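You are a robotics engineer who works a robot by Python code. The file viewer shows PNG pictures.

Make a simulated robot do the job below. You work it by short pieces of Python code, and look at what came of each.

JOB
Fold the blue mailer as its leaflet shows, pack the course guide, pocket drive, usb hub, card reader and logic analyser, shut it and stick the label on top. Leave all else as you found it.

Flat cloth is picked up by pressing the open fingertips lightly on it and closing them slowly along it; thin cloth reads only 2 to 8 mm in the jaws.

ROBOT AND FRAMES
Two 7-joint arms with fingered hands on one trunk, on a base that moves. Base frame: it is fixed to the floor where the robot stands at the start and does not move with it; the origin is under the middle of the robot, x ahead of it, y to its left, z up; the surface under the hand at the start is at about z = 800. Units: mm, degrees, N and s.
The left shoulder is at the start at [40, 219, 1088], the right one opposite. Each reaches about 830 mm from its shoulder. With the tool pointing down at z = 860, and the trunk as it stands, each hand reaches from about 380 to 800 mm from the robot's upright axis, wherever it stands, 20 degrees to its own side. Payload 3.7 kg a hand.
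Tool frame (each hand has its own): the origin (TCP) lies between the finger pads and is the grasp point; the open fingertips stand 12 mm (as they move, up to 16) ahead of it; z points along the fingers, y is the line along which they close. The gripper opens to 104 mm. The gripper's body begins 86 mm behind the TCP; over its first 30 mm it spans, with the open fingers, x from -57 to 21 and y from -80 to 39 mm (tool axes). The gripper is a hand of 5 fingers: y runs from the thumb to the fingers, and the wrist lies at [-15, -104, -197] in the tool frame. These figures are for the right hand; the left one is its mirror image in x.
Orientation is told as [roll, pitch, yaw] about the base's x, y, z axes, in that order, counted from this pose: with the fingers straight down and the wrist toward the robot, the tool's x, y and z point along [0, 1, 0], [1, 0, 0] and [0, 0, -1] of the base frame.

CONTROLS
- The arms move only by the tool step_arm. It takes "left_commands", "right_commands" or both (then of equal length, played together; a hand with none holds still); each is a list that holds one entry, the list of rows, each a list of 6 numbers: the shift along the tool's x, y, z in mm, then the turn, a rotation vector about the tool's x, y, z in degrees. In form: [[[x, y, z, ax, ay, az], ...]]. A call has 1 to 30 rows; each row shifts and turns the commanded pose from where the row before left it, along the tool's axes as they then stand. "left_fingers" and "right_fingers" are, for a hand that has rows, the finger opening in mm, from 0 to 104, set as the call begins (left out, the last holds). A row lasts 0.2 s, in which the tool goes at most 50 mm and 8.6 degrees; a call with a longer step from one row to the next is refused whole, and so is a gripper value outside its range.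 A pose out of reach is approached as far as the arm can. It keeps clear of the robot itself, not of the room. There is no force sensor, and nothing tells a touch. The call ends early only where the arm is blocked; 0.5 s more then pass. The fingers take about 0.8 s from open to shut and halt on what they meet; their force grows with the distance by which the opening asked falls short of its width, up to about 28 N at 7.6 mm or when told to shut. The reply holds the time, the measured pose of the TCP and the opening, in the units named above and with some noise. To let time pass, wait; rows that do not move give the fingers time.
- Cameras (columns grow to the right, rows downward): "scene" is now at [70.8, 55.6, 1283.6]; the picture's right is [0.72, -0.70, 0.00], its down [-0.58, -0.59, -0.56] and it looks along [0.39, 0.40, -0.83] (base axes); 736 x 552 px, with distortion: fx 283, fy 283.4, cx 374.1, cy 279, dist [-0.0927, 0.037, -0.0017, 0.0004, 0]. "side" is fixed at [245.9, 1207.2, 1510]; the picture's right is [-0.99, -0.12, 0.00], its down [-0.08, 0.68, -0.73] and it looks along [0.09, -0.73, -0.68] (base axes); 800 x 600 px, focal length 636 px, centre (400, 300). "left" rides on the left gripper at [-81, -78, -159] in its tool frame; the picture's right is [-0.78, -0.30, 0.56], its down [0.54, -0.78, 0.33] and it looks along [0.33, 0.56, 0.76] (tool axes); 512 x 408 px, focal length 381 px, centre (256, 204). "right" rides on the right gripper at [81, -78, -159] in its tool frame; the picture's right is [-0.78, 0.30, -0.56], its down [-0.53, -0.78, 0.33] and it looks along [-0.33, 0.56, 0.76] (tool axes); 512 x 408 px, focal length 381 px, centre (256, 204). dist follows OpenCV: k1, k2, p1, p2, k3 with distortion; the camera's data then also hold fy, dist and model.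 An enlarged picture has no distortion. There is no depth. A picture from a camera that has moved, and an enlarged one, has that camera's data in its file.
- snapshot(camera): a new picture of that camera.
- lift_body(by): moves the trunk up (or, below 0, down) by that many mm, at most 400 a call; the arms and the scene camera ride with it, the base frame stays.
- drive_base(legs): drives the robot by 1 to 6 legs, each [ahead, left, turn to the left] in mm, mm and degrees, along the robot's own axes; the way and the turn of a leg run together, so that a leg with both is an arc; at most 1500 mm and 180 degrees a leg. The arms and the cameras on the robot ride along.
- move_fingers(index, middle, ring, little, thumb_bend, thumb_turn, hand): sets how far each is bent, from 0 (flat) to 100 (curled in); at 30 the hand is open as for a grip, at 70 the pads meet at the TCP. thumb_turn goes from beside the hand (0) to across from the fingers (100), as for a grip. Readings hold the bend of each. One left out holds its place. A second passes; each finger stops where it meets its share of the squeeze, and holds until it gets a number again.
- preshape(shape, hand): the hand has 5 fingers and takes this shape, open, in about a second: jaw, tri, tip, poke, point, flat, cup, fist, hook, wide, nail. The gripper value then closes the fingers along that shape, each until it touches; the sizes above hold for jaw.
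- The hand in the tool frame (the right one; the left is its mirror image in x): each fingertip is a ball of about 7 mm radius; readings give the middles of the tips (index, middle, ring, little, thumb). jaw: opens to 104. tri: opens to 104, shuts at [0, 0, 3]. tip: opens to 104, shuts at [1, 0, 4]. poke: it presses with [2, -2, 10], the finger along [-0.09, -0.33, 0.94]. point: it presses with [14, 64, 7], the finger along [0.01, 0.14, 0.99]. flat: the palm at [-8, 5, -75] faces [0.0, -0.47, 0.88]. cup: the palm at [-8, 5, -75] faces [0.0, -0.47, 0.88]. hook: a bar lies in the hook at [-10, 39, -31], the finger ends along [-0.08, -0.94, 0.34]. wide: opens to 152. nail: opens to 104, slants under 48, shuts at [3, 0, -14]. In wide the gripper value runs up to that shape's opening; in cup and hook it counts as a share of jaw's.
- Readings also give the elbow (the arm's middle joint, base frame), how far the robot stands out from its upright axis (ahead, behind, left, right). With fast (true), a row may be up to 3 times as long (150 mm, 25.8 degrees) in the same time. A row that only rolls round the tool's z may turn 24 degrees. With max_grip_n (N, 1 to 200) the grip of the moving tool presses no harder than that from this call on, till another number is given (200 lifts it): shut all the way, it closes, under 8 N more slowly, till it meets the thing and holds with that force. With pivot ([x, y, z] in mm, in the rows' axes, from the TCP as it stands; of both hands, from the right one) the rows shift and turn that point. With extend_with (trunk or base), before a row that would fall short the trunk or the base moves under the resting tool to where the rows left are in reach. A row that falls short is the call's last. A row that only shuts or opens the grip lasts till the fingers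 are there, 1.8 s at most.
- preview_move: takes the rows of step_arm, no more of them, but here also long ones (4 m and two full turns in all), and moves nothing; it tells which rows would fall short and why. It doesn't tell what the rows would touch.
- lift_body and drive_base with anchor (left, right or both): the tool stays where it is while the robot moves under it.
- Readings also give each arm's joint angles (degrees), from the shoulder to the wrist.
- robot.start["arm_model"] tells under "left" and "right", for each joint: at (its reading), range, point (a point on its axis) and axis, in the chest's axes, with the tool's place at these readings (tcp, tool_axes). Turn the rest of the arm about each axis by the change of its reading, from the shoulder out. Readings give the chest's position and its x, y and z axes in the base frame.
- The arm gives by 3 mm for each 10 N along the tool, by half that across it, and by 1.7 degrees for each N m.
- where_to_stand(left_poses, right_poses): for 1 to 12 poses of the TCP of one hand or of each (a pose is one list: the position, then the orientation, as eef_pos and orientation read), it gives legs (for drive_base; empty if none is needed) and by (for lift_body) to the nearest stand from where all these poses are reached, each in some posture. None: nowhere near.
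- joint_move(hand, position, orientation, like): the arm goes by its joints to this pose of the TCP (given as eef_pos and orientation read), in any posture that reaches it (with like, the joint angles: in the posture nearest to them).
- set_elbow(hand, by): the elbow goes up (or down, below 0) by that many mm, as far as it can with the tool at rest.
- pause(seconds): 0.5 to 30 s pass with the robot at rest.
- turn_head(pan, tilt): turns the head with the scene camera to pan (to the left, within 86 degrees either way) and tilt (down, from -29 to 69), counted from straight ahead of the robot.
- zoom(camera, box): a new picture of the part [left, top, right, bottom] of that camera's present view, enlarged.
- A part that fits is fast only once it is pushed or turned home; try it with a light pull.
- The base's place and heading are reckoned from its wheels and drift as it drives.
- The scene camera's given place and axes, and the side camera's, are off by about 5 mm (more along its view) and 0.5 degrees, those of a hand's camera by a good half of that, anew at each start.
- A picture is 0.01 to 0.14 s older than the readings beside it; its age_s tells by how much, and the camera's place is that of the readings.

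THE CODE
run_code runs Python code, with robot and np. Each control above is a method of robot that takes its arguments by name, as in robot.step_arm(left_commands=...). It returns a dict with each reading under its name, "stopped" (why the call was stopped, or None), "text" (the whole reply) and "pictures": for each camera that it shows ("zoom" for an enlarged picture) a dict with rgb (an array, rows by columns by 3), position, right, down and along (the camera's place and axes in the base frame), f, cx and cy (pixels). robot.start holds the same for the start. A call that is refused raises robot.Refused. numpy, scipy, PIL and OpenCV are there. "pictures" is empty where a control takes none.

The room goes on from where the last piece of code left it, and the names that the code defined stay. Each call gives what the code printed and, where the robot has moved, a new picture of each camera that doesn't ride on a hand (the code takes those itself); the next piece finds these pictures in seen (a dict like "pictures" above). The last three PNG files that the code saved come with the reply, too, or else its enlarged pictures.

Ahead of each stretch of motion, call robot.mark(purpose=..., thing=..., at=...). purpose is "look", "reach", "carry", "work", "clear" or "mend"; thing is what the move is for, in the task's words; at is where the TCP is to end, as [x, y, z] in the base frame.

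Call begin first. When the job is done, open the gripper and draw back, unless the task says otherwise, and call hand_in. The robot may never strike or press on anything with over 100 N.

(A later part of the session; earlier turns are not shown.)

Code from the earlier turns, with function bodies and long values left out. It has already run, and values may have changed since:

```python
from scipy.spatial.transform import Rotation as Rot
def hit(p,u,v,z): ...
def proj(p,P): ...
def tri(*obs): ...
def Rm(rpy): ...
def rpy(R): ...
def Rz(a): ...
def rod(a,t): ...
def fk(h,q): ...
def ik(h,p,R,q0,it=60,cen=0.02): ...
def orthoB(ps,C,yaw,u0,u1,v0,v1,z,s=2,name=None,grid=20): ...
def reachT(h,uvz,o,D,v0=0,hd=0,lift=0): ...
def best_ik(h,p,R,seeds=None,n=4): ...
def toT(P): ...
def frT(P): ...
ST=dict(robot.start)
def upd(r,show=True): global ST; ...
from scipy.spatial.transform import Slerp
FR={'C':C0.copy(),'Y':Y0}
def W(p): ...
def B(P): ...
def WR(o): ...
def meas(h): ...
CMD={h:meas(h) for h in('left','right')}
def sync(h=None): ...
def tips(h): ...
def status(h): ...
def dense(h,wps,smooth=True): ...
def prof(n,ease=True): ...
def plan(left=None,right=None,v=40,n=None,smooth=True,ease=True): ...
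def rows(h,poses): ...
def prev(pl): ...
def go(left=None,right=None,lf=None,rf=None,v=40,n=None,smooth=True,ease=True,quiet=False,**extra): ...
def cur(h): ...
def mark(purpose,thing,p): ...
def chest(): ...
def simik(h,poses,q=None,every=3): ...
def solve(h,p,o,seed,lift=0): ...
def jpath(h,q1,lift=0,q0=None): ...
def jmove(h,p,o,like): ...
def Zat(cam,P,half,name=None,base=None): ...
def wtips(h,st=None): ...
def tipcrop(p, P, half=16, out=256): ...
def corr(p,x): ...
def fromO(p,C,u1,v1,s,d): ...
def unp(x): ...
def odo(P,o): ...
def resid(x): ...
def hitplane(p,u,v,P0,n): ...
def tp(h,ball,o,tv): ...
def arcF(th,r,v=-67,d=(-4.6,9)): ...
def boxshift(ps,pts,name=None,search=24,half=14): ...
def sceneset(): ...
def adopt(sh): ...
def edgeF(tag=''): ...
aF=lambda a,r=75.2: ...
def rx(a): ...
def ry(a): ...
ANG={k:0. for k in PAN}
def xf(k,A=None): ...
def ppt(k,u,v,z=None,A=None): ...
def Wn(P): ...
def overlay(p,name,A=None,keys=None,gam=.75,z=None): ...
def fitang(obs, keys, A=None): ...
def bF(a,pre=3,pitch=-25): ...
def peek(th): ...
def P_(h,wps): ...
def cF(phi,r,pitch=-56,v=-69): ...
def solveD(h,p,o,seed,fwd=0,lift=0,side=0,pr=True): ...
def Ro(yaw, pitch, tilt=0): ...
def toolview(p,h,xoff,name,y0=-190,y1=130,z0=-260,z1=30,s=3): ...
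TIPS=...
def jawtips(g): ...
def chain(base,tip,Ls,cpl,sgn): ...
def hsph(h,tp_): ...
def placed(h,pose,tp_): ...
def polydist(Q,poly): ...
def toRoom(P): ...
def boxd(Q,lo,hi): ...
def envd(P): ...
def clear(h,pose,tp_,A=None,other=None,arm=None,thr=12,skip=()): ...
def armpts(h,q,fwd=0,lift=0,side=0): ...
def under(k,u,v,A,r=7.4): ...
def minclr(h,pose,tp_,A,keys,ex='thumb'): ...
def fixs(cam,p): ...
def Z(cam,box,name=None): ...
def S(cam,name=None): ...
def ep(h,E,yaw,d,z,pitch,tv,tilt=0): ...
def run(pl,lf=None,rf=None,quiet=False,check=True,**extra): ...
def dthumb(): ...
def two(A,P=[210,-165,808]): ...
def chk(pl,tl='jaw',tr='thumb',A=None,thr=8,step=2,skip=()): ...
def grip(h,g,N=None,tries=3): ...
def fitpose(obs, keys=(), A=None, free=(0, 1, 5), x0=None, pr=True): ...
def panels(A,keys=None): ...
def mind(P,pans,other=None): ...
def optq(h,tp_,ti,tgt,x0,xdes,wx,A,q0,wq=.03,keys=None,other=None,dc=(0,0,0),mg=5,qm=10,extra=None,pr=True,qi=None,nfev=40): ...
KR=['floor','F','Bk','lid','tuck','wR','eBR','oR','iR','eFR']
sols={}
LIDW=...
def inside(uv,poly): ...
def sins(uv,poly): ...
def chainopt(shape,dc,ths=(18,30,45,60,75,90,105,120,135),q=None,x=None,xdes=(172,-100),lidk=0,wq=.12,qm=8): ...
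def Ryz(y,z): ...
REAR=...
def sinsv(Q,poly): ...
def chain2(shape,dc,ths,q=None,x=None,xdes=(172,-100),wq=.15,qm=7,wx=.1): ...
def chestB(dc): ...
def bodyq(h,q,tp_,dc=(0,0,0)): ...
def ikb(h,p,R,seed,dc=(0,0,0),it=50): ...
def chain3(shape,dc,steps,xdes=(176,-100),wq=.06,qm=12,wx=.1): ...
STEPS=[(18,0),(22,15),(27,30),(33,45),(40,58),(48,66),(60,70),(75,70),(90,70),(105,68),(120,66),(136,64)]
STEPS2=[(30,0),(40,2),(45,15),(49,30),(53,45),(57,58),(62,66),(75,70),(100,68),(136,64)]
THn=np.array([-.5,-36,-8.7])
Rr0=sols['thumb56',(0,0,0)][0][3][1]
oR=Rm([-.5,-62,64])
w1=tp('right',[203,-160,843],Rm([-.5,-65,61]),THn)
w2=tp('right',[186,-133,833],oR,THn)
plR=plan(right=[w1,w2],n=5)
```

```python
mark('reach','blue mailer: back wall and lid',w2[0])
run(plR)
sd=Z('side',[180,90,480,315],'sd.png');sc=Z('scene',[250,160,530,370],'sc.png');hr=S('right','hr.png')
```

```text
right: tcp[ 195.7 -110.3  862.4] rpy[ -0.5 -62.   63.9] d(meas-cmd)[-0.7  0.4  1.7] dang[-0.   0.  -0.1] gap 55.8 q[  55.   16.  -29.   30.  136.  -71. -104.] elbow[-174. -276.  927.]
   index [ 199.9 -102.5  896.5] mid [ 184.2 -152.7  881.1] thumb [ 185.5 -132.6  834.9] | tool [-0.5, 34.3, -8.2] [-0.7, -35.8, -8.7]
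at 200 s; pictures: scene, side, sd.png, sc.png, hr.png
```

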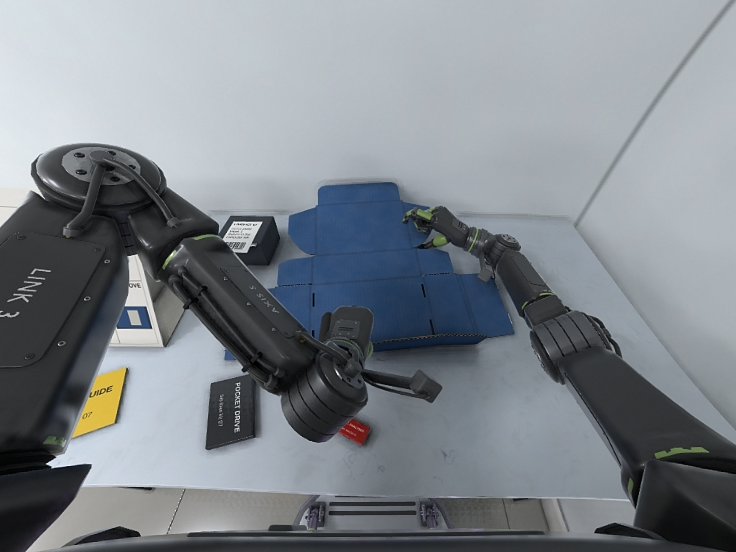

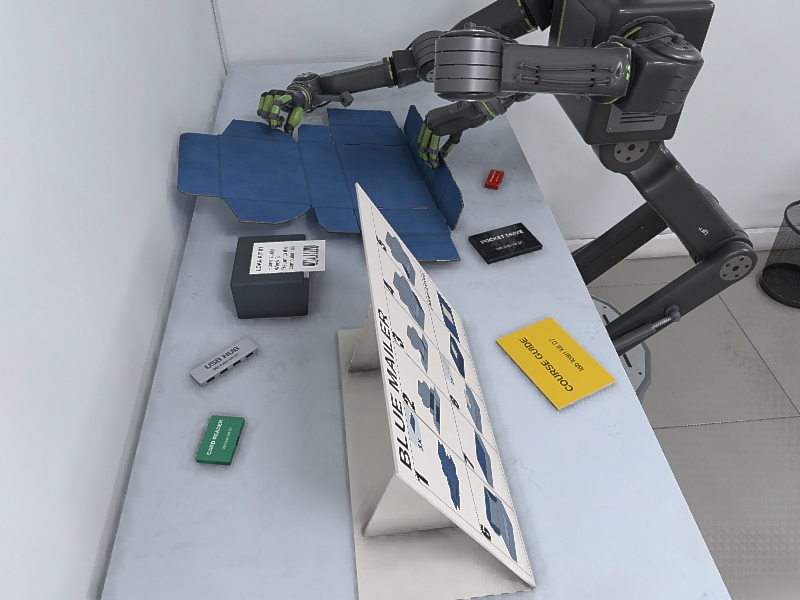

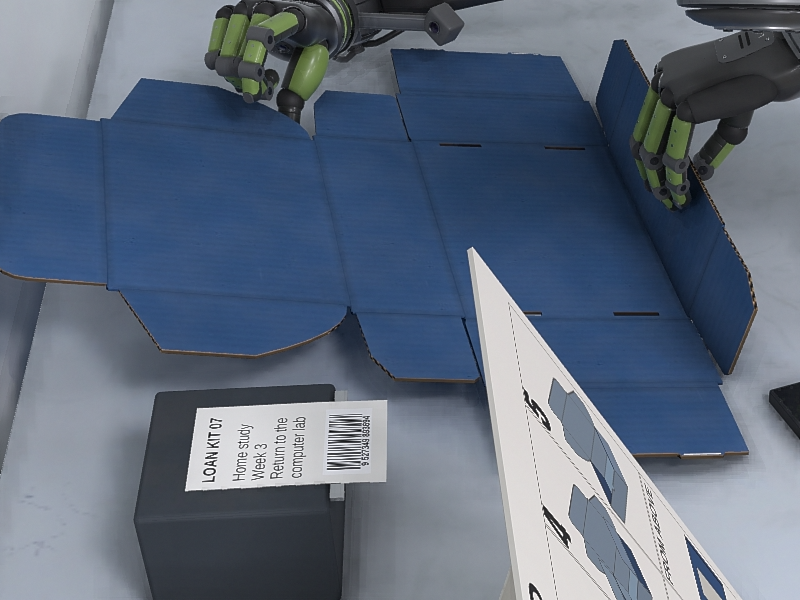

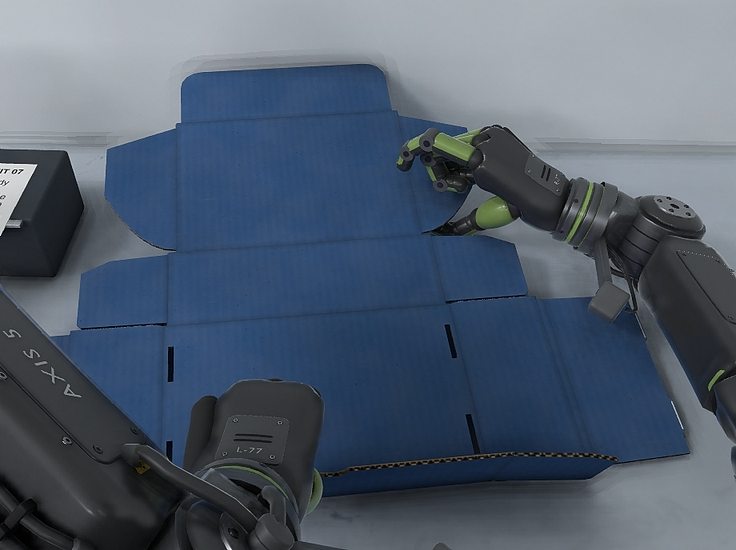

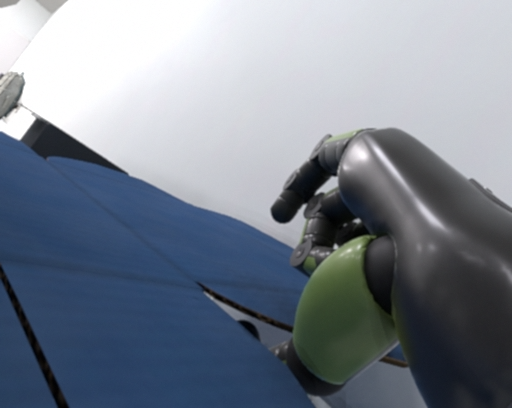

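```python
HL=([-62,-20,810.8],[0,0,-5])
mark('work','blue mailer: hold the floor down',HL[0])
go(left=[([-82,19,847],[0,-11,-9]),([-68,-2,828],[0,-4,-7]),HL],lf=50,n=6,max_grip_n=200)
status('right')
sd=Z('side',[180,90,480,315],'sd.png');sc=Z('scene',[250,160,530,370],'sc.png');hr=S('right','hr.png')
```

```text
left: tcp[-60.6 -20.5 819.7] rpy[-0.6 -0.4 -4.9] d(meas-cmd)[ 1.4 -0.5  8.9] dang[-0.6 -0.3  0.1] gap 49.3 q[  97.   10. -112.  120.   51.  -85.  119.] elbow[ -67.  261. 1124.]
   index [-31.6 -28.  816.5] mid [-31.8 -11.9 814.9] thumb [-97.3 -16.5 816.5] | tool [-5.0, 29.5, 3.5] [0.9, -36.9, 2.9]
right: tcp[ 195.4 -110.   862.5] rpy[ -0.7 -62.1  64.1] d(meas-cmd)[-1.   0.7  1.8] dang[ 0.  -0.1 -0. ] gap 55.8 q[  55.   16.  -29.   30.  136.  -71. -104.] elbow[-173. -279.  930.]
   index [ 199.6 -102.2  896.7] mid [ 183.9 -152.4  881.2] thumb [ 184.6 -133.   834.3] | tool [-0.5, 34.3, -8.2] [-0.4, -36.8, -9.3]
at 202 s; pictures: scene, side, sd.png, sc.png, hr.png
```

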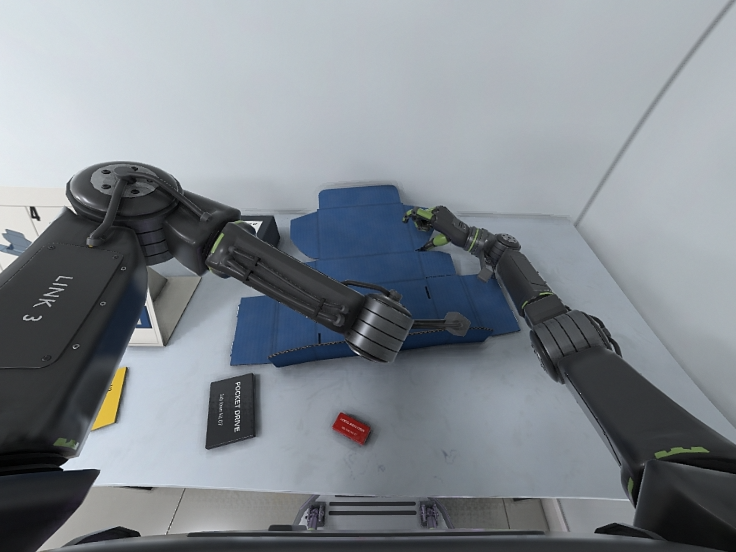

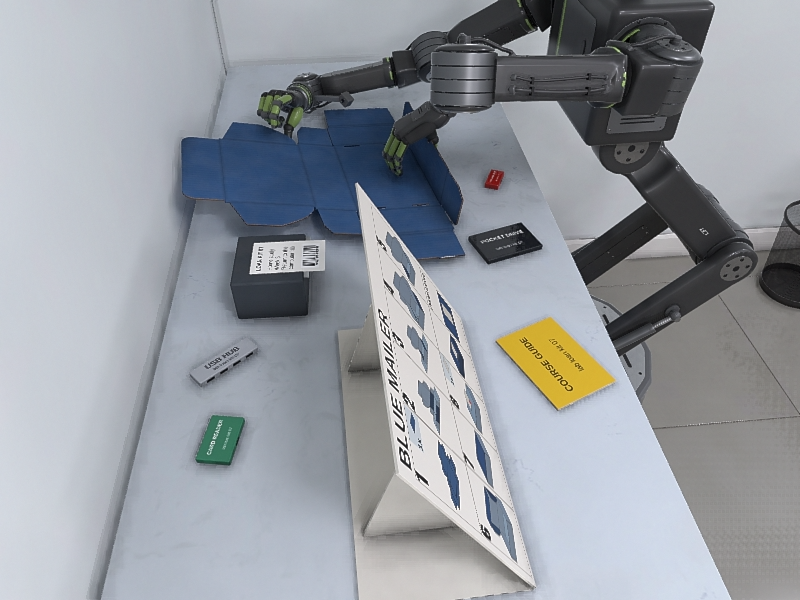

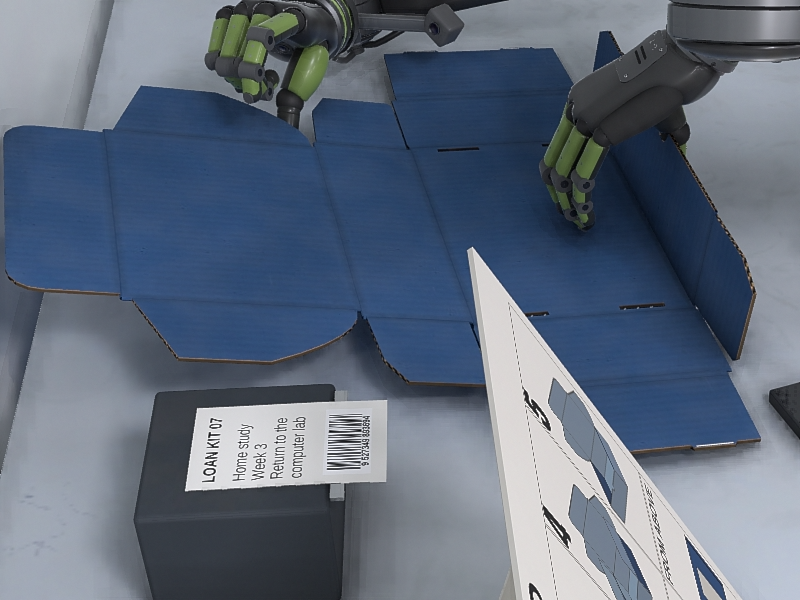

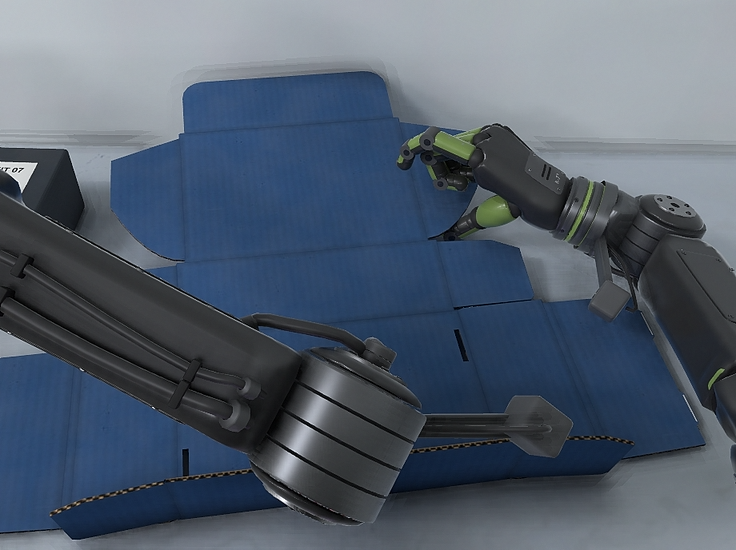

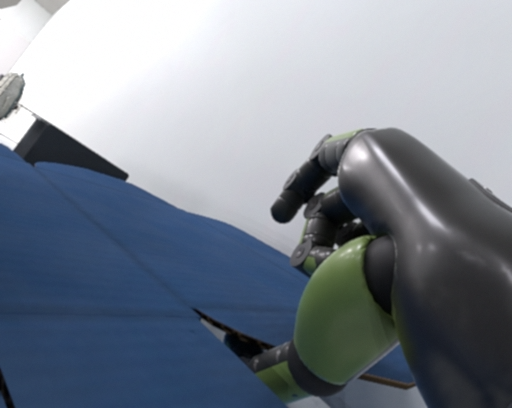

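```python
obs=[(sd,(438,150),'floor',(60,-120)),(sd,(479,149),'floor',(26,-120)),
(sd,(548,313),'floor',(26,120)),(sd,(619,307),'floor',(-26,120)),(sd,(664,305),'floor',(-60,120)),
(sd,(178,358),'wL',(287,184)),(sd,(275,361),'wL',(227,184)),(sd,(140,86),'wR',(287,-184)),(sd,(384,54),'iR',(75.7,-287.3)),(sd,(553,48),'iR',(-75.7,-287.3)),(sd,(761,440),'iL',(-75.7,287.3)),
(sc,(457,330),'floor',(60,-120)),(sc,(464,361),'floor',(26,-120)),(sc,(185,450),'floor',(-26,120)),
(sc,(705,446),'iR',(-75.7,-287.3)),(sc,(111,161),'wL',(287,184)),(sc,(179,134),'lid',(316.5,114.5)),(sc,(398,118),'lid',(316.5,-114.5)),
(sd,(755,292),'eFL',(-142,200.5)),(sc,(634,442),'eFR',(-142,-200.5)),(sc,(51,514),'eFL',(-142,200.5))]
x6,A1,pt=fitpose(obs,keys=('Bk','lid','wR','F','oL','oR'),free=range(6))
hl=S('left','hl.png')
z1=Z('side',[370,90,470,190],'z1.png')
```

```text
pose [ -4.4 -11.    7.7   0.3  -5.3   1.8] {'Bk': 9.0, 'lid': -1.0, 'wR': 2.1, 'F': 84.4, 'oL': 1.2, 'oR': 1.2} res [-1.   0.  -0.6 -0.7  0.6 -0.1  0.3  0.6  0.5 -0.3  0.8 -0.3 -0.2  0.1  0.6  0.  -1.4 -0.1 -1.6  0.6  0.5  0.1 -0.1  0.1  2.2  1.  -1.  -0.7  1.1 -0.3 -0.9
  0.1  0.7  0.   0.7  0.4 -0.8  1.1  0.3  1.1 -2.5 -0.7]
at 202 s; pictures: hl.png, z1.png
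```

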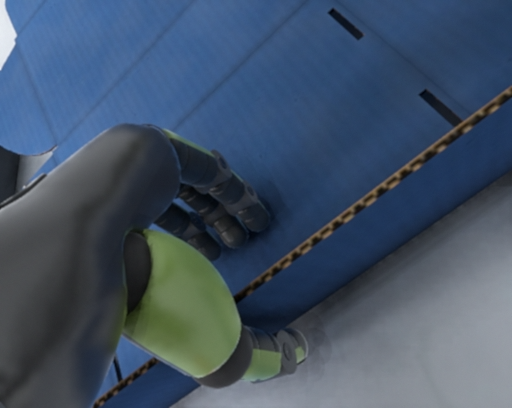

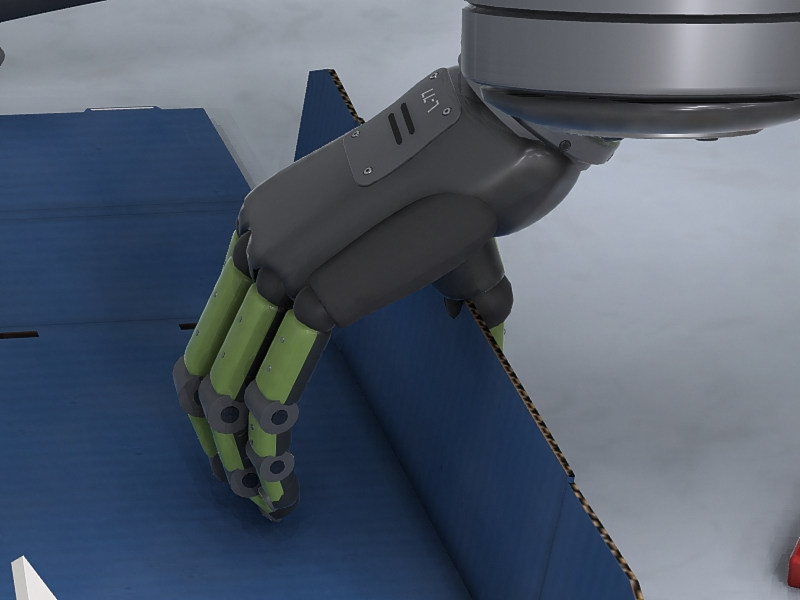

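```python
def adopt6(x6):
    Rr=Rot.from_euler('xyz',x6[3:],degrees=True).as_matrix();fe=Rr@np.array([-81.3,0,0])+x6[:3]
    cy=np.radians(x6[5]);adopt((fe[:2]+81.3*np.array([np.cos(cy),np.sin(cy)]),x6[5]));print('FR',FR)
adopt6(x6);status('left');status('right')
p0=cur('left')[0]
HL=([-79,p0[1],809.5],[0,0,-5])
mark('mend','blue mailer: hold the floor down',HL[0])
run(P_('left',[(p0+[-3,0,14],[0,0,-6]),([-76,p0[1],823],[0,0,-5.5]),([-79,p0[1],815],[0,0,-5]),HL]),lf=72)
status('right')
sd=Z('side',[180,90,480,315],'sd.png');sc=Z('scene',[250,160,530,370],'sc.png');hl=S('left','hl.png')
```

```text
FR {'C': array([412.5,  98.9,   0. ]), 'Y': np.float64(21.65104967419567)}
left: tcp[-56.8  -7.7 819.7] rpy[-0.6 -0.4 -6.7] d(meas-cmd)[ 1.4 -0.5  8.9] dang[-0.6 -0.3  0.1] gap 49.3 q[  97.   10. -112.  120.   51.  -85.  119.] elbow[ -54.  274. 1124.]
   index [-28.1 -16.1 816.5] mid [-27.8  -0.1 814.9] thumb [-93.3  -2.6 816.5] | tool [-5.0, 29.5, 3.5] [0.9, -36.9, 2.9]
right: tcp[ 196.3 -105.1  862.5] rpy[ -0.7 -62.1  62.3] d(meas-cmd)[-0.9  0.8  1.8] dang[ 0.  -0.1 -0. ] gap 55.8 q[  55.   16.  -29.   30.  136.  -71. -104.] elbow[-177. -263.  930.]
   index [200.7 -97.5 896.7] mid [ 183.5 -147.2  881.2] thumb [ 184.8 -127.8  834.3] | tool [-0.5, 34.3, -8.2] [-0.4, -36.8, -9.3]
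left: tcp[-77.8  -7.7 816.9] rpy[-0.3 -1.4 -5.1] d(meas-cmd)[ 1.2 -0.5  7.4] dang[-0.4 -1.4 -0.1] gap 72.5 q[  96.    7. -112.  122.   50.  -89.  125.] elbow[ -55.  256. 1120.]
   index [-33.8 -17.9 813.8] mid [-33.4  -0.7 815.1] thumb [-121.6   -3.7  812.8] | tool [-6.3, 44.6, 4.2] [0.1, -44.1, 3.0]
right: tcp[ 196.8 -106.3  860.9] rpy[ -0.3 -62.2  62.1] d(meas-cmd)[-0.4 -0.4  0.2] dang[ 0.2 -0.   0.1] gap 56.0 q[  55.   15.  -29.   30.  136.  -71. -104.] elbow[-180. -262.  930.]
   index [201.3 -98.8 895.1] mid [ 184.1 -148.4  879.5] thumb [ 183.8 -127.8  832.5] | tool [-0.5, 34.3, -8.2] [1.4, -36.8, -9.0]
at 203 s; pictures: scene, side, sd.png, sc.png, hl.png
```

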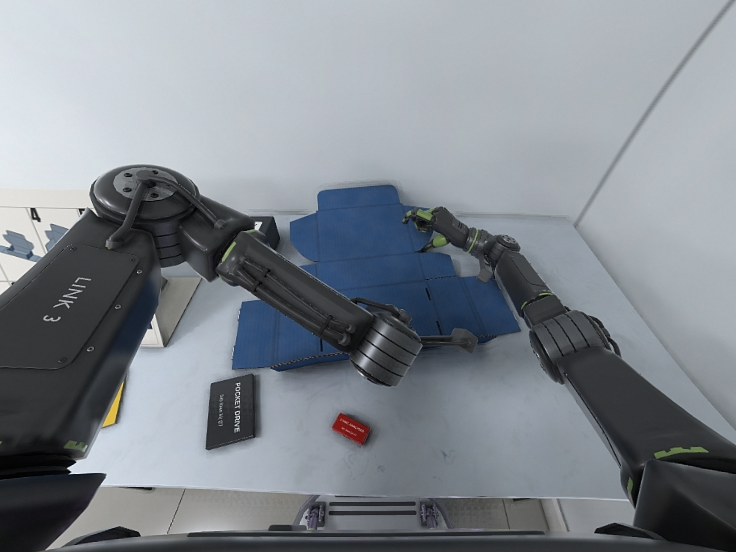

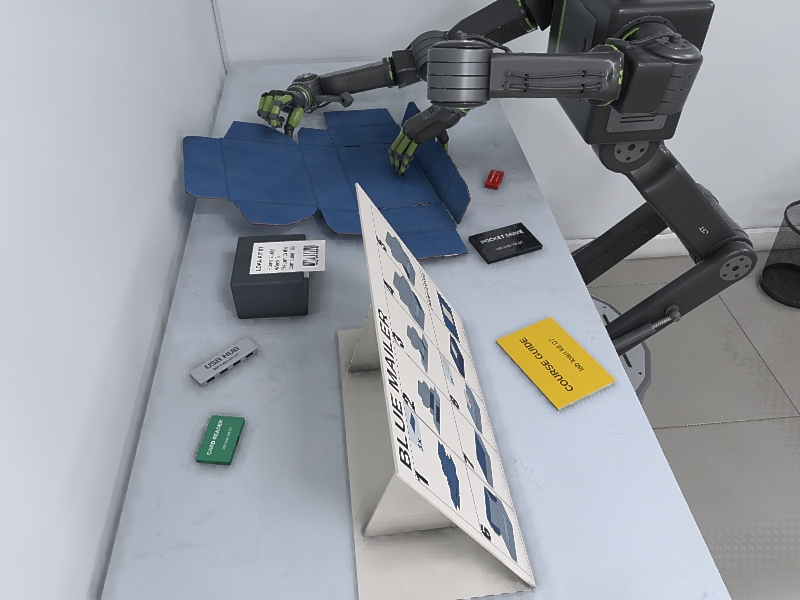

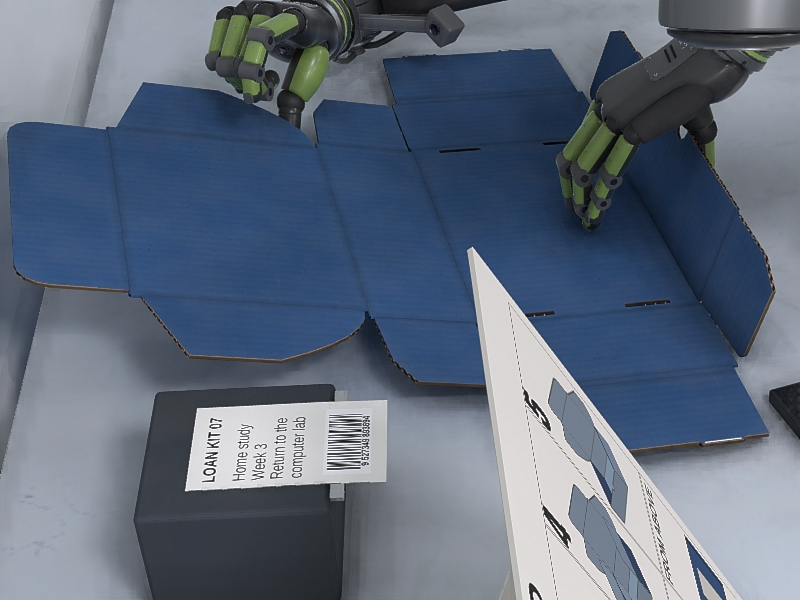

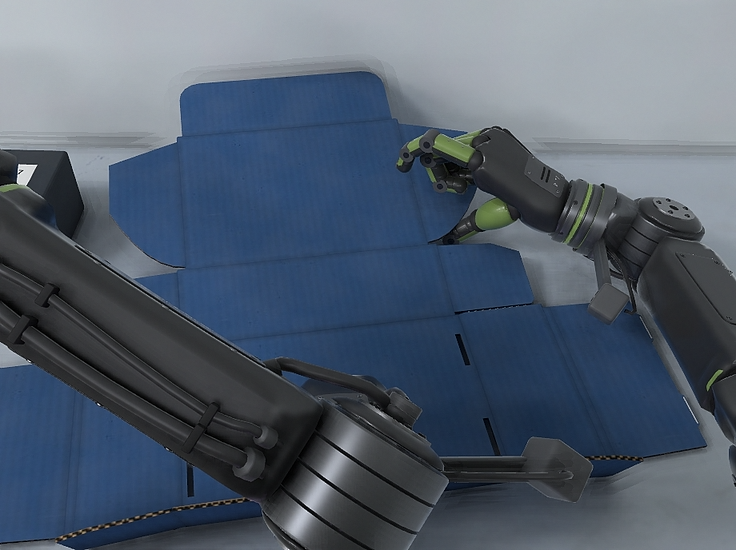

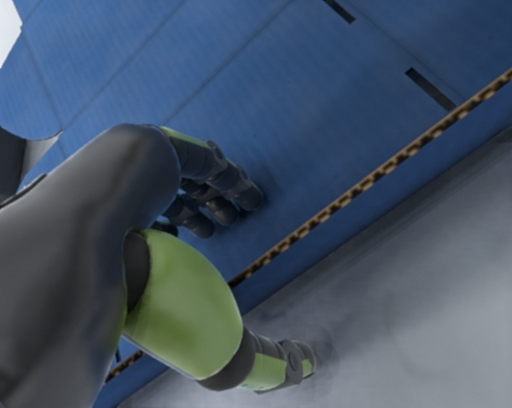

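```python
obs=[(sd,(439,151),'floor',(60,-120)),(sd,(481,149),'floor',(26,-120)),(sd,(543,143),'floor',(-26,-120)),
(sd,(554,312),'floor',(26,120)),(sd,(625,305),'floor',(-26,120)),(sd,(670,301),'floor',(-60,120)),
(sd,(190,355),'wL',(287,184)),(sd,(286,359),'wL',(227,184)),(sd,(142,82),'wR',(287,-184)),(sd,(383,58),'iR',(75.7,-287.3)),(sd,(552,49),'iR',(-75.7,-287.3)),(sd,(768,433),'iL',(-75.7,287.3)),
(sc,(458,334),'floor',(60,-120)),(sc,(467,365),'floor',(26,-120)),(sc,(484,418),'floor',(-26,-120)),(sc,(190,497),'floor',(-60,120)),
(sc,(707,447),'iR',(-75.7,-287.3)),(sc,(109,167),'wL',(287,184)),(sc,(177,138),'lid',(316.5,114.5)),(sc,(397,119),'lid',(316.5,-114.5)),
(sd,(775,290),'eFL',(-142,200.5)),(sc,(643,459),'eFR',(-142,-200.5)),(sc,(57,540),'eFL',(-142,200.5))]
x6,A1,pt=fitpose(obs,keys=('Bk','lid','wR','F','oL','oR'),free=range(6))
print(pt('F',-160,-20),pt('floor',-33,-10))
z1=Z('side',[370,90,470,190],'z1.png')
z2=Z('left',[100,150,400,390],'z2.png')
print(ST['left_fingertips'],ST['left_bend'],ST['chest position'])
```

```text
pose [-3.8 -3.1  6.5  0.1 -4.2  0.8] {'Bk': 12.1, 'lid': -2.3, 'wR': 3.3, 'F': 73.5, 'oL': 1.8, 'oR': 0.1} res [-0.3 -0.3 -0.9 -1.  -0.8  0.4  0.5  0.1 -0.1  0.3 -0.1  0.1  0.   0.1 -0.7  0.1  1.   0.1 -1.2  0.3 -2.2 -0.1  1.6  0.2  0.3  0.3  1.4  0.8  1.6  0.6 -0.9
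  0.3  0.8  0.2 -0.8 -0.9  0.7 -0.2  0.4  0.8 -0.7  0.9  0.4  0.4 -3.3 -0.1]
[-111.2  -24.7  876.1] [-36.8 -13.5 807. ]
[[-6.3, 44.6, 4.2], [10.8, 43.5, 2.8], [27.3, 42.8, 0.4], [42.9, 43.8, -12.8], [0.1, -44.1, 3.0]] [41.0, 42.0, 42.0, 44.0, 42.0, 99.0] [-18.4, 0.9, 1091.6]
at 203 s; pictures: z1.png, z2.png
```

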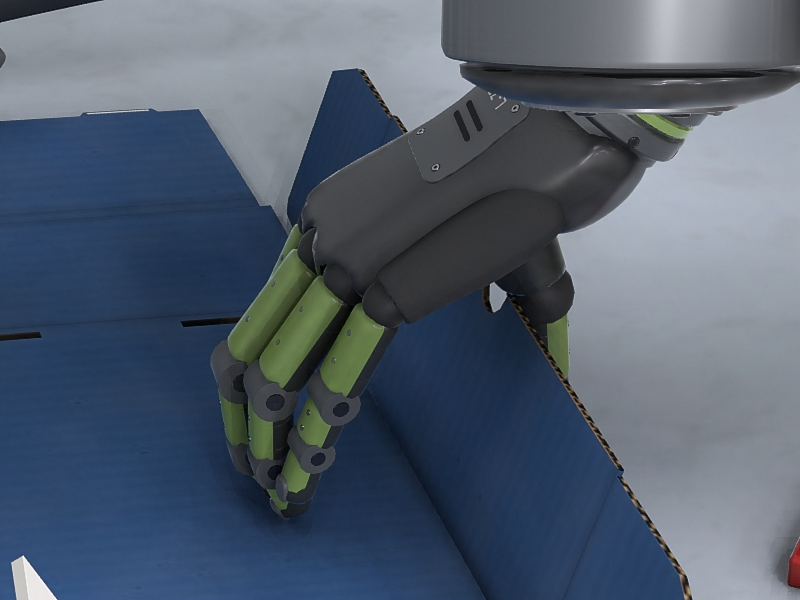

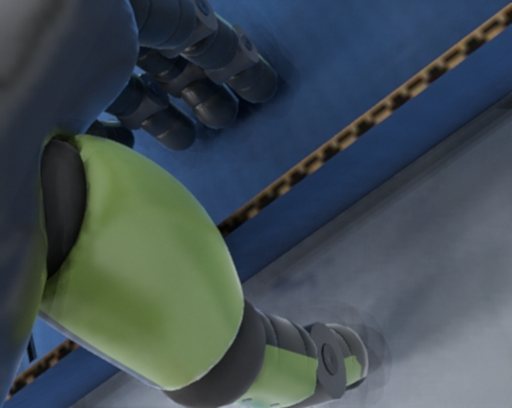

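```python
HL=([-80,HL[0][1],808],[0,4,-5])
mark('work','blue mailer: hold the floor down',HL[0])
go(left=[HL],n=2)
status('right')
print(ST['left_fingertips'],ST['left_bend'],ST['chest position'])
sd=Z('side',[180,90,480,315],'sd.png');sc=Z('scene',[250,160,530,370],'sc.png');z1=Z('side',[370,90,470,190],'z1.png')
```

```text
left: tcp[-76.4  -9.1 817.5] rpy[-0.1  1.8 -4.8] d(meas-cmd)[ 3.6 -1.9  9.5] dang[-0.3 -2.2  0.3] gap 71.3 q[  96.    8. -110.  121.   54.  -87.  122.] elbow[ -53.  265. 1120.]
   index [-35.2 -19.6 811.8] mid [-32.2  -1.9 813.3] thumb [-120.4   -5.3  815.9] | tool [-7.1, 42.1, 4.4] [0.1, -44.1, 3.0]
right: tcp[ 196.7 -106.4  861. ] rpy[ -0.5 -62.2  61.9] d(meas-cmd)[-0.6 -0.5  0.3] dang[ 0.2 -0.1 -0.3] gap 56.3 q[  54.   15.  -29.   30.  136.  -71. -104.] elbow[-180. -262.  929.]
   index [201.2 -98.9 895.2] mid [ 183.7 -148.4  879.6] thumb [ 185.  -129.1  832.3] | tool [-0.5, 34.3, -8.2] [-0.4, -37.3, -9.2]
[[-7.1, 42.1, 4.4], [10.8, 43.5, 2.8], [27.3, 42.8, 0.4], [43.2, 46.3, -12.9], [0.1, -44.1, 3.0]] [43.0, 42.0, 42.0, 42.0, 42.0, 99.0] [-18.6, 0.8, 1091.6]
at 204 s; pictures: scene, side, sd.png, sc.png, z1.png
```

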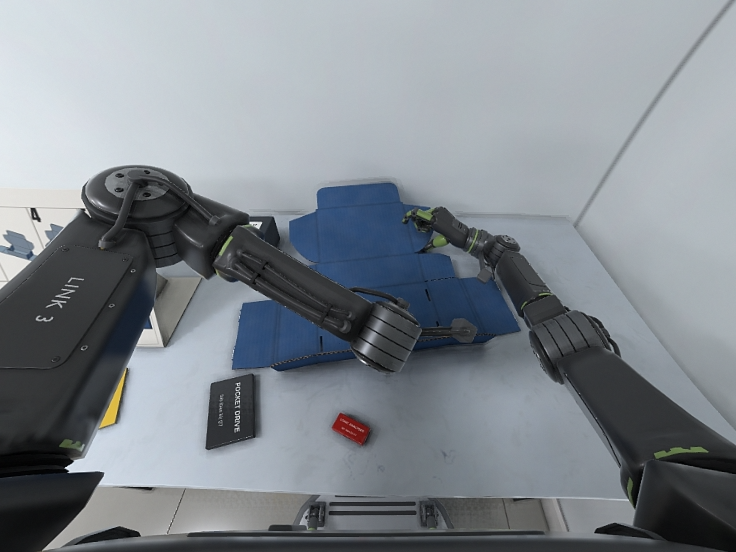

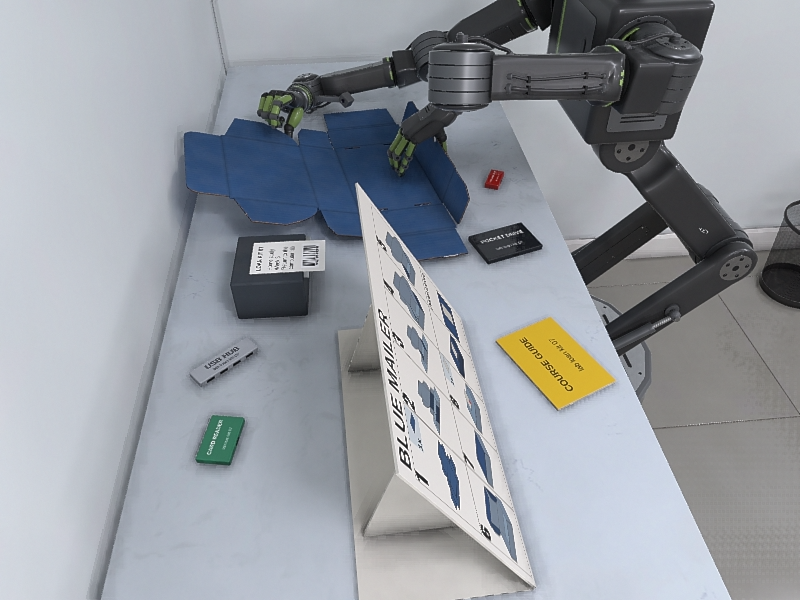

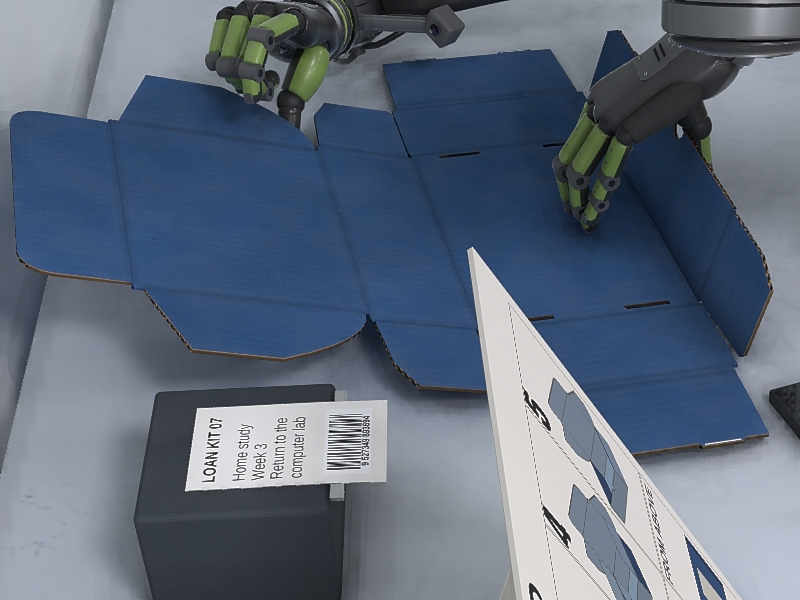

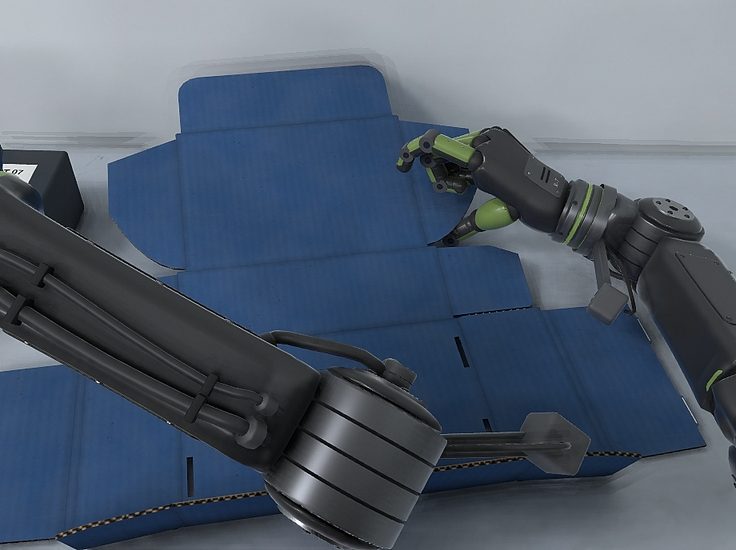

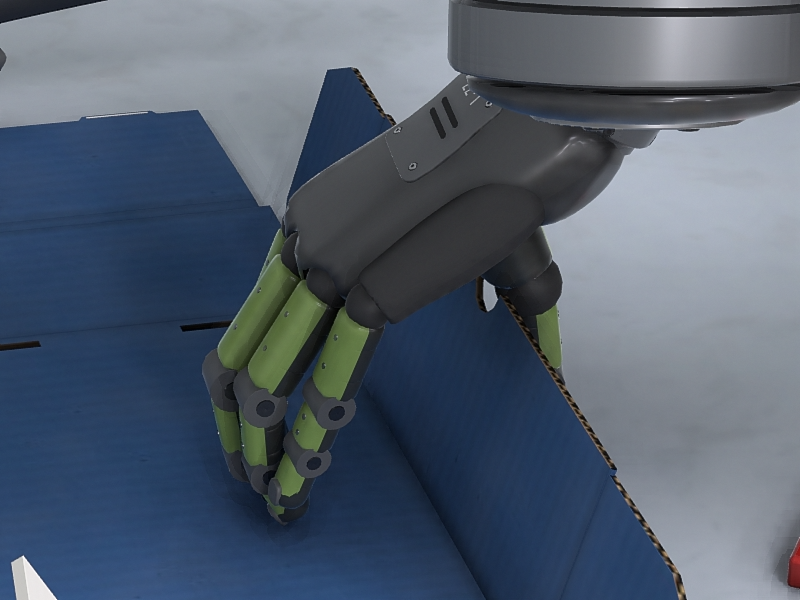

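```python
obs=[(sd,(438,156),'floor',(60,-120)),(sd,(480,153),'floor',(26,-120)),(sd,(542,145),'floor',(-26,-120)),
(sd,(554,317),'floor',(26,120)),(sd,(625,307),'floor',(-26,120)),(sd,(670,302),'floor',(-60,120)),
(sd,(193,350),'wL',(287,184)),(sd,(288,358),'wL',(227,184)),(sd,(146,75),'wR',(287,-184)),(sd,(383,64),'iR',(75.7,-287.3)),(sd,(551,49),'iR',(-75.7,-287.3)),(sd,(767,433),'iL',(-75.7,287.3)),
(sc,(457,337),'floor',(60,-120)),(sc,(466,367),'floor',(26,-120)),(sc,(484,419),'floor',(-26,-120)),(sc,(191,497),'floor',(-60,120)),(sc,(190,457),'floor',(-26,120)),
(sc,(706,447),'iR',(-75.7,-287.3)),(sc,(108,164),'wL',(287,184)),(sc,(176,134),'lid',(316.5,114.5)),(sc,(398,115),'lid',(316.5,-114.5)),
(sd,(773,289),'eFL',(-142,200.5)),(sc,(642,456),'eFR',(-142,-200.5))]
x6,A1,pt=fitpose(obs,keys=('Bk','lid','wR','F','oL','oR'),free=range(6))
adopt6(x6);status('left');status('right');ANG['F']=75
def chain4(dc,steps,xdes=(178,-100),wq=.06,qm=12,wx=.1):
    q=np.array(ST['right_joint angles']);x=np.array([188.,-128]);out=[]
    for th,roll,shape in steps:
        S_,N=hsph('right',shape);th_=np.array([n.startswith('thumb') for n in N])
        A=dict(ANG,Bk=th);Rk,tk=xf('Bk',A)
        def ex(p,R,x):
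            Q=(p+S_[th_,:3]@R.T-tk)@Rk;s=sinsv(Q,REAR);r=S_[th_,3]
            ro=np.degrees(np.arctan2(R[2,0],R[2,1]))
            return np.r_[max(0,20-sins(x,LIDW))*1.5,np.maximum(0,np.minimum(s+r,Q[:,2]-800+r-2))*1.,(ro-roll)*.5]
        print(th,roll,end=' ')
        q,x,po,c=optq('right',shape,4,lambda x:under('lid',x[0],x[1],A),x,np.array(xdes),wx,A,q,wq=wq,keys=KR,dc=dc,qm=qm,mg=4,extra=ex,nfev=30)
        out.append((th,q,x,po,shape))
    return out
ST4=[(30,0,'nail56'),(41,0,'nail56'),(48,18,'nail'),(52,34,'nail'),(56,48,'nail'),(60,59,'nail'),(66,66,'nail'),(78,70,'nail'),(92,70,'nail'),(106,68,'nail'),(121,66,'nail'),(137,64,'nail')]
s4=chain4((0,0,0,0),ST4)
```

```text
pose [-3.5 -2.9  4.   0.  -1.9  0.7] {'Bk': 15.9, 'lid': 0.0, 'wR': 3.9, 'F': 72.7, 'oL': 1.9, 'oR': -0.2} res [ 0.3  0.1 -0.3 -1.1 -0.2  0.   0.  -0.2 -0.6  0.4 -0.5 -0.2 -0.1 -0.7 -0.7  0.2  0.   0.  -1.1  0.7 -1.3 -0.   1.7  0.2  0.1  0.3  1.4  0.8  0.9  0.2 -1.9
  0.1 -2.   0.   1.3  0.  -1.2 -0.1  0.6  0.1  0.3  0.8 -0.9  1.2  0.5  0.3]
FR {'C': array([410.4,  95. ,   0. ]), 'Y': np.float64(22.376259226357067)}
left: tcp[-73.   -5.3 817.5] rpy[-0.1  1.8 -5.5] d(meas-cmd)[ 3.6 -1.9  9.5] dang[-0.3 -2.2  0.3] gap 71.3 q[  96.    8. -110.  121.   54.  -87.  122.] elbow[ -46.  268. 1120.]
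   index [-32.  -16.4 811.8] mid [-28.8   1.3 813.3] thumb [-117.    -1.   815.9] | tool [-7.1, 42.1, 4.4] [0.1, -44.1, 3.0]
right: tcp[ 198.8 -106.   861. ] rpy[ -0.5 -62.2  61.2] d(meas-cmd)[-0.6 -0.5  0.3] dang[ 0.2 -0.1 -0.3] gap 56.3 q[  54.   15.  -29.   30.  136.  -71. -104.] elbow[-180. -257.  929.]
   index [203.4 -98.6 895.2] mid [ 185.2 -147.9  879.6] thumb [ 186.8 -128.6  832.3] | tool [-0.5, 34.3, -8.2] [-0.4, -37.3, -9.2]
30 0 cost 8 x [ 188. -131.] err 1.3 q [  55.   16.  -28.   28.  138.  -77. -104.] z [ 4.  8. -4.] y [2. 4. 9.] elb [-176. -262.  930.] {'thumb': 2}
41 0 cost 11 x [ 190. -134.] err 1.1 q [  50.   18.  -25.   38.  141.  -75. -105.] z [ 4.  8. -3.] y [1. 3. 9.] elb [-195. -271.  909.] {'little': 3, 'thumb': 1}
48 18 cost 76 x [ 207. -153.] err 7.6 q [ 60.  15. -25.  16. 152. -82. -89.] z [ 4.  9. -1.] y [ 4. -0.  9.] elb [-162. -261.  952.] {'thumb': -4, 'wrist': 7}
52 34 cost 50 x [ 208. -153.] err 5.4 q [ 62.  14. -26.  12. 152. -80. -73.] z [ 2. 10. -1.] y [ 6. -1.  8.] elb [-156. -258.  961.] {'thumb': -2, 'wrist': 7}
56 48 cost 19 x [ 191. -136.] err 2.9 q [ 62.  14. -32.  14. 149. -77. -56.] z [ 1. 10. -1.] y [ 8. -0.  6.] elb [-155. -253.  959.] {'thumb': 1}
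60 59 cost 4 x [ 183. -124.] err 0.7 q [ 62.  13. -35.  14. 147. -77. -47.] z [-0. 10. -1.] y [9. 0. 5.] elb [-154. -249.  959.] {'thumb': 1}
66 66 cost 0 x [ 178. -100.] err 0.0 q [ 62.  11. -37.  14. 146. -79. -41.] z [-1. 10. -0.] y [9. 1. 4.] elb [-150. -239.  959.] {}
78 70 cost 0 x [ 178. -100.] err 0.0 q [ 62.  11. -38.  15. 146. -83. -35.] z [-2. 10.  0.] y [9. 2. 3.] elb [-151. -239.  959.] {}
92 70 cost 0 x [ 178. -100.] err 0.0 q [ 62.  12. -39.  16. 145. -88. -32.] z [-3.  9.  0.] y [9. 3. 3.] elb [-153. -240.  956.] {}
106 68 cost 0 x [ 178. -100.] err 0.0 q [ 61.  12. -40.  19. 145. -93. -32.] z [-4.  9.  0.] y [8. 4. 4.] elb [-155. -242.  951.] {}
121 66 cost 0 x [ 178. -100.] err 0.0 q [ 60.  12. -41.  22. 144. -98. -33.] z [-5.  8. -0.] y [8. 5. 4.] elb [-158. -244.  947.] {}
137 64 cost 0 x [ 178. -100.] err 0.0 q [  59.   13.  -43.   25.  142. -102.  -36.] z [-6.  8. -1.] y [7. 6. 4.] elb [-162. -246.  942.] {}
at 204 s; pictures: none, as the robot has not moved
```

```python
def evalpath(poses,shapes,h='right'):
    for i,((p,R),shape) in enumerate(zip(poses,shapes)):
        S_,N=hsph(h,shape);P=p+S_[:,:3]@R.T;th_=np.array([n.startswith('thumb') for n in N]);r=S_[:,3]
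        for th in np.arange(5,150,1.):
            Rk,tk=xf('Bk',dict(ANG,Bk=th));Q=(P[th_]-tk)@Rk;s=sinsv(Q,REAR)
            d=np.where(s>0,800-Q[:,2],np.hypot(s,np.maximum(800-Q[:,2],0)))-r[th_]
            if d.min()>-.5: break
        ball=Q[-1];c=clear(h,(p,R),shape,dict(ANG,Bk=th),thr=6,other=('left',cur('left'),jawtips(72)))
        print(i,'th',th,'ball',np.round(ball-[0,0,800]),'in %.0f'%s[-1],{k:v for k,v in c.items() if 'thumb' not in k or 'table' in k})
def lerp_pose(a,b,t): return (a[0]+(b[0]-a[0])*t,Slerp([0,1],Rot.from_matrix([a[1],b[1]]))(t).as_matrix())
PS=[s[3] for s in s4]
pA=[lerp_pose(cur('right'),PS[0],.6),lerp_pose(PS[0],PS[1],.2),lerp_pose(PS[0],PS[1],.8),PS[1]]
def seq(start,wps,v=42):
    old=CMD['right'];CMD['right']=(W(start[0]),WR(start[1]));pl=plan(right=wps,v=v,ease=True);CMD['right']=old
    return [(B(p),Rz(-FR['Y'])@R) for p,R in pl['right']]
pB=seq(PS[1],PS[2:],v=44);print(len(pB))
evalpath(pA,['nail56']*4);evalpath(pB,['nail']*len(pB))
prev(P_('right',pA+pB))
```

```text
17
0 th 27.0 ball [ 189. -130.   -9.] in 21 {}
1 th 32.0 ball [ 187. -133.   -7.] in 18 {}
2 th 39.0 ball [ 188. -134.   -8.] in 18 {'wR:little': 3}
3 th 41.0 ball [ 189. -135.   -7.] in 19 {'wR:little': 3}
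0 th 46.0 ball [ 177. -138.  -31.] in 7 {'wR:little': -8, 'wR:ring': -5, 'wR:ringtip': -1, 'wR:littletip': 0}
1 th 48.0 ball [ 188. -148.  -27.] in 9 {'wR:ring': -8, 'wR:little': -2, 'wR:middle': 4, 'wR:ringtip': 5}
2 th 49.0 ball [ 199. -156.  -21.] in 10 {'wR:ring': 1, 'wR:middle': 3}
3 th 50.0 ball [ 205. -158.  -18.] in 12 {'wR:middle': 2}
4 th 51.0 ball [ 205. -157.  -17.] in 13 {'wR:middle': 4}
5 th 52.0 ball [ 206. -157.  -14.] in 14 {}
6 th 5.0 ball [ 172. -155.   85.] in -7 {}
7 th 5.0 ball [ 165. -145.   82.] in -7 {}
8 th 56.0 ball [ 190. -135.   -9.] in 19 {}
9 th 59.0 ball [ 184. -125.   -7.] in 19 {}
10 th 65.0 ball [ 178. -101.   -8.] in 24 {}
11 th 76.0 ball [ 178. -100.   -7.] in 24 {}
12 th 91.0 ball [ 178. -100.   -7.] in 25 {}
13 th 107.0 ball [ 178. -100.   -8.] in 25 {}
14 th 122.0 ball [ 178. -100.   -7.] in 25 {}
15 th 133.0 ball [ 178. -100.   -8.] in 25 {}
16 th 137.0 ball [ 178. -100.   -7.] in 25 {}
every row is in reach
right fingertips at the last pose, as now bent (base frame): [[508.0, 81.0, 916.0], [530.0, 34.0, 895.0], [541.0, 34.0, 880.0], [550.0, 34.0, 869.0], [482.0, 22.0, 884.0]]
at 204 s; pictures: scene, side
```

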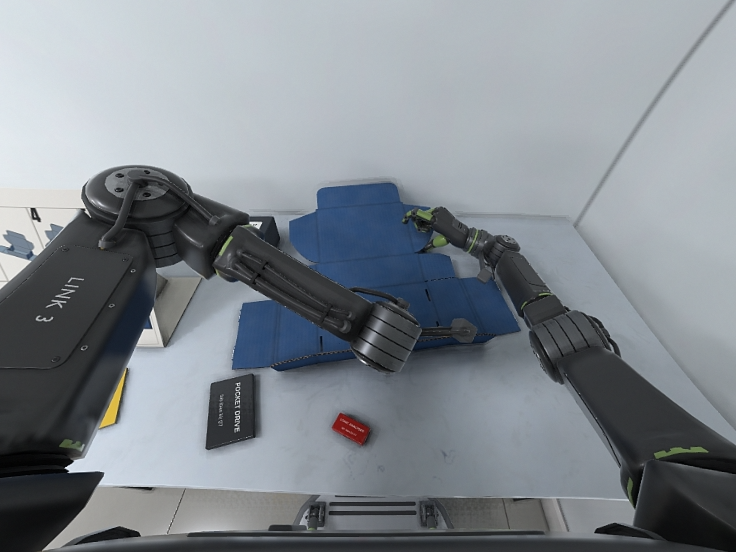

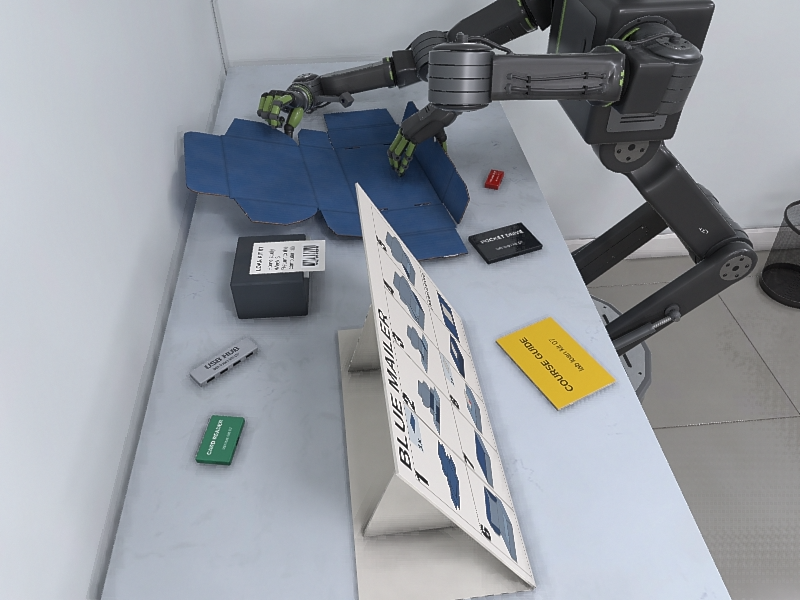

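```python
def chain5(steps,q,x,po,th0,dc=(0,0,0,0),xdes=(182,-120),wq=.04,qm=7,wx=.15):
    out=[]
    for th,shape in steps:
        S_,N=hsph('right',shape);th_=np.array([n.startswith('thumb') for n in N])
        A=dict(ANG,Bk=th);Rk,tk=xf('Bk',A);R0_,t0_=xf('Bk',dict(ANG,Bk=th0))
        T=Rk@R0_.T;qi=ikb('right',T@(po[0]-t0_)+tk,T@po[1],q,dc)[0]
        def ex(p,R,x):
            Q=(p+S_[:,:3]@R.T-tk)@Rk;s=sinsv(Q,REAR);r=S_[:,3]
            zz=np.where(th_,Q[:,2]-800+r-2,803-Q[:,2]+r+2)
            return np.r_[max(0,20-sins(x,LIDW))*1.5,np.maximum(0,np.minimum(s+r,zz))*1.]
        print(th,end=' ')
        q,x,po,c=optq('right',shape,4,lambda x:under('lid',x[0],x[1],A),x,np.array(xdes),wx,A,q,wq=wq,keys=KR,dc=dc,qm=qm,mg=4,extra=ex,nfev=30,qi=qi)
        out.append((th,q,x,po,shape));th0=th
    return out
s5=chain5([(t,'nail56') for t in (30,45,60,75,88,100,110,120)],np.array(ST['right_joint angles']),np.array([188.,-130]),cur('right'),19)
```

```text
30 cost 4 x [ 188. -132.] err 1.1 q [  56.   15.  -28.   28.  138.  -80. -115.] z [ 5.  8. -4.] y [0. 4. 9.] elb [-175. -261.  931.] {'thumb': 2}
45 cost 4 x [ 187. -130.] err 1.0 q [  52.   11.   -8.   31.  123.  -91. -118.] z [ 5.  8. -3.] y [-2.  4.  9.] elb [-178. -246.  917.] {'thumb': 2}
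60 cost 3 x [ 187. -129.] err 0.8 q [  58.   11.  -10.   22.  123. -105. -126.] z [ 4.  9. -2.] y [-4.  4.  9.] elb [-161. -248.  945.] {'thumb': 2}
75 cost 4 x [ 190. -134.] err 0.8 q [  55.   16.  -18.   34.  129. -108. -135.] z [ 3.  9. -2.] y [-6.  4.  7.] elb [-177. -267.  932.] {}
88 cost 4 x [ 191. -135.] err 0.7 q [  53.   22.  -27.   45.  136. -108. -146.] z [ 3.  9. -1.] y [-8.  4.  5.] elb [-197. -294.  925.] {}
100 cost 6 x [ 191. -136.] err 1.2 q [  44.   22.  -16.   59.  125. -109. -150.] z [ 4.  9. -1.] y [-9.  4.  3.] elb [-223. -293.  892.] {'thumb': 3}
110 cost 6 x [ 191. -136.] err 0.9 q [  45.   28.  -25.   64.  129. -108. -165.] z [ 3.  9. -1.] y [-9.  3.  1.] elb [-235. -320.  902.] {'thumb': 4}
120 cost 9 x [ 194. -139.] err 1.3 q [  36.   27.  -14.   75.  119. -109. -166.] z [ 4.  9. -1.] y [-9.  4. -1.] elb [-263. -311.  872.] {'thumb': 3}
at 204 s; pictures: none, as the robot has not moved
```

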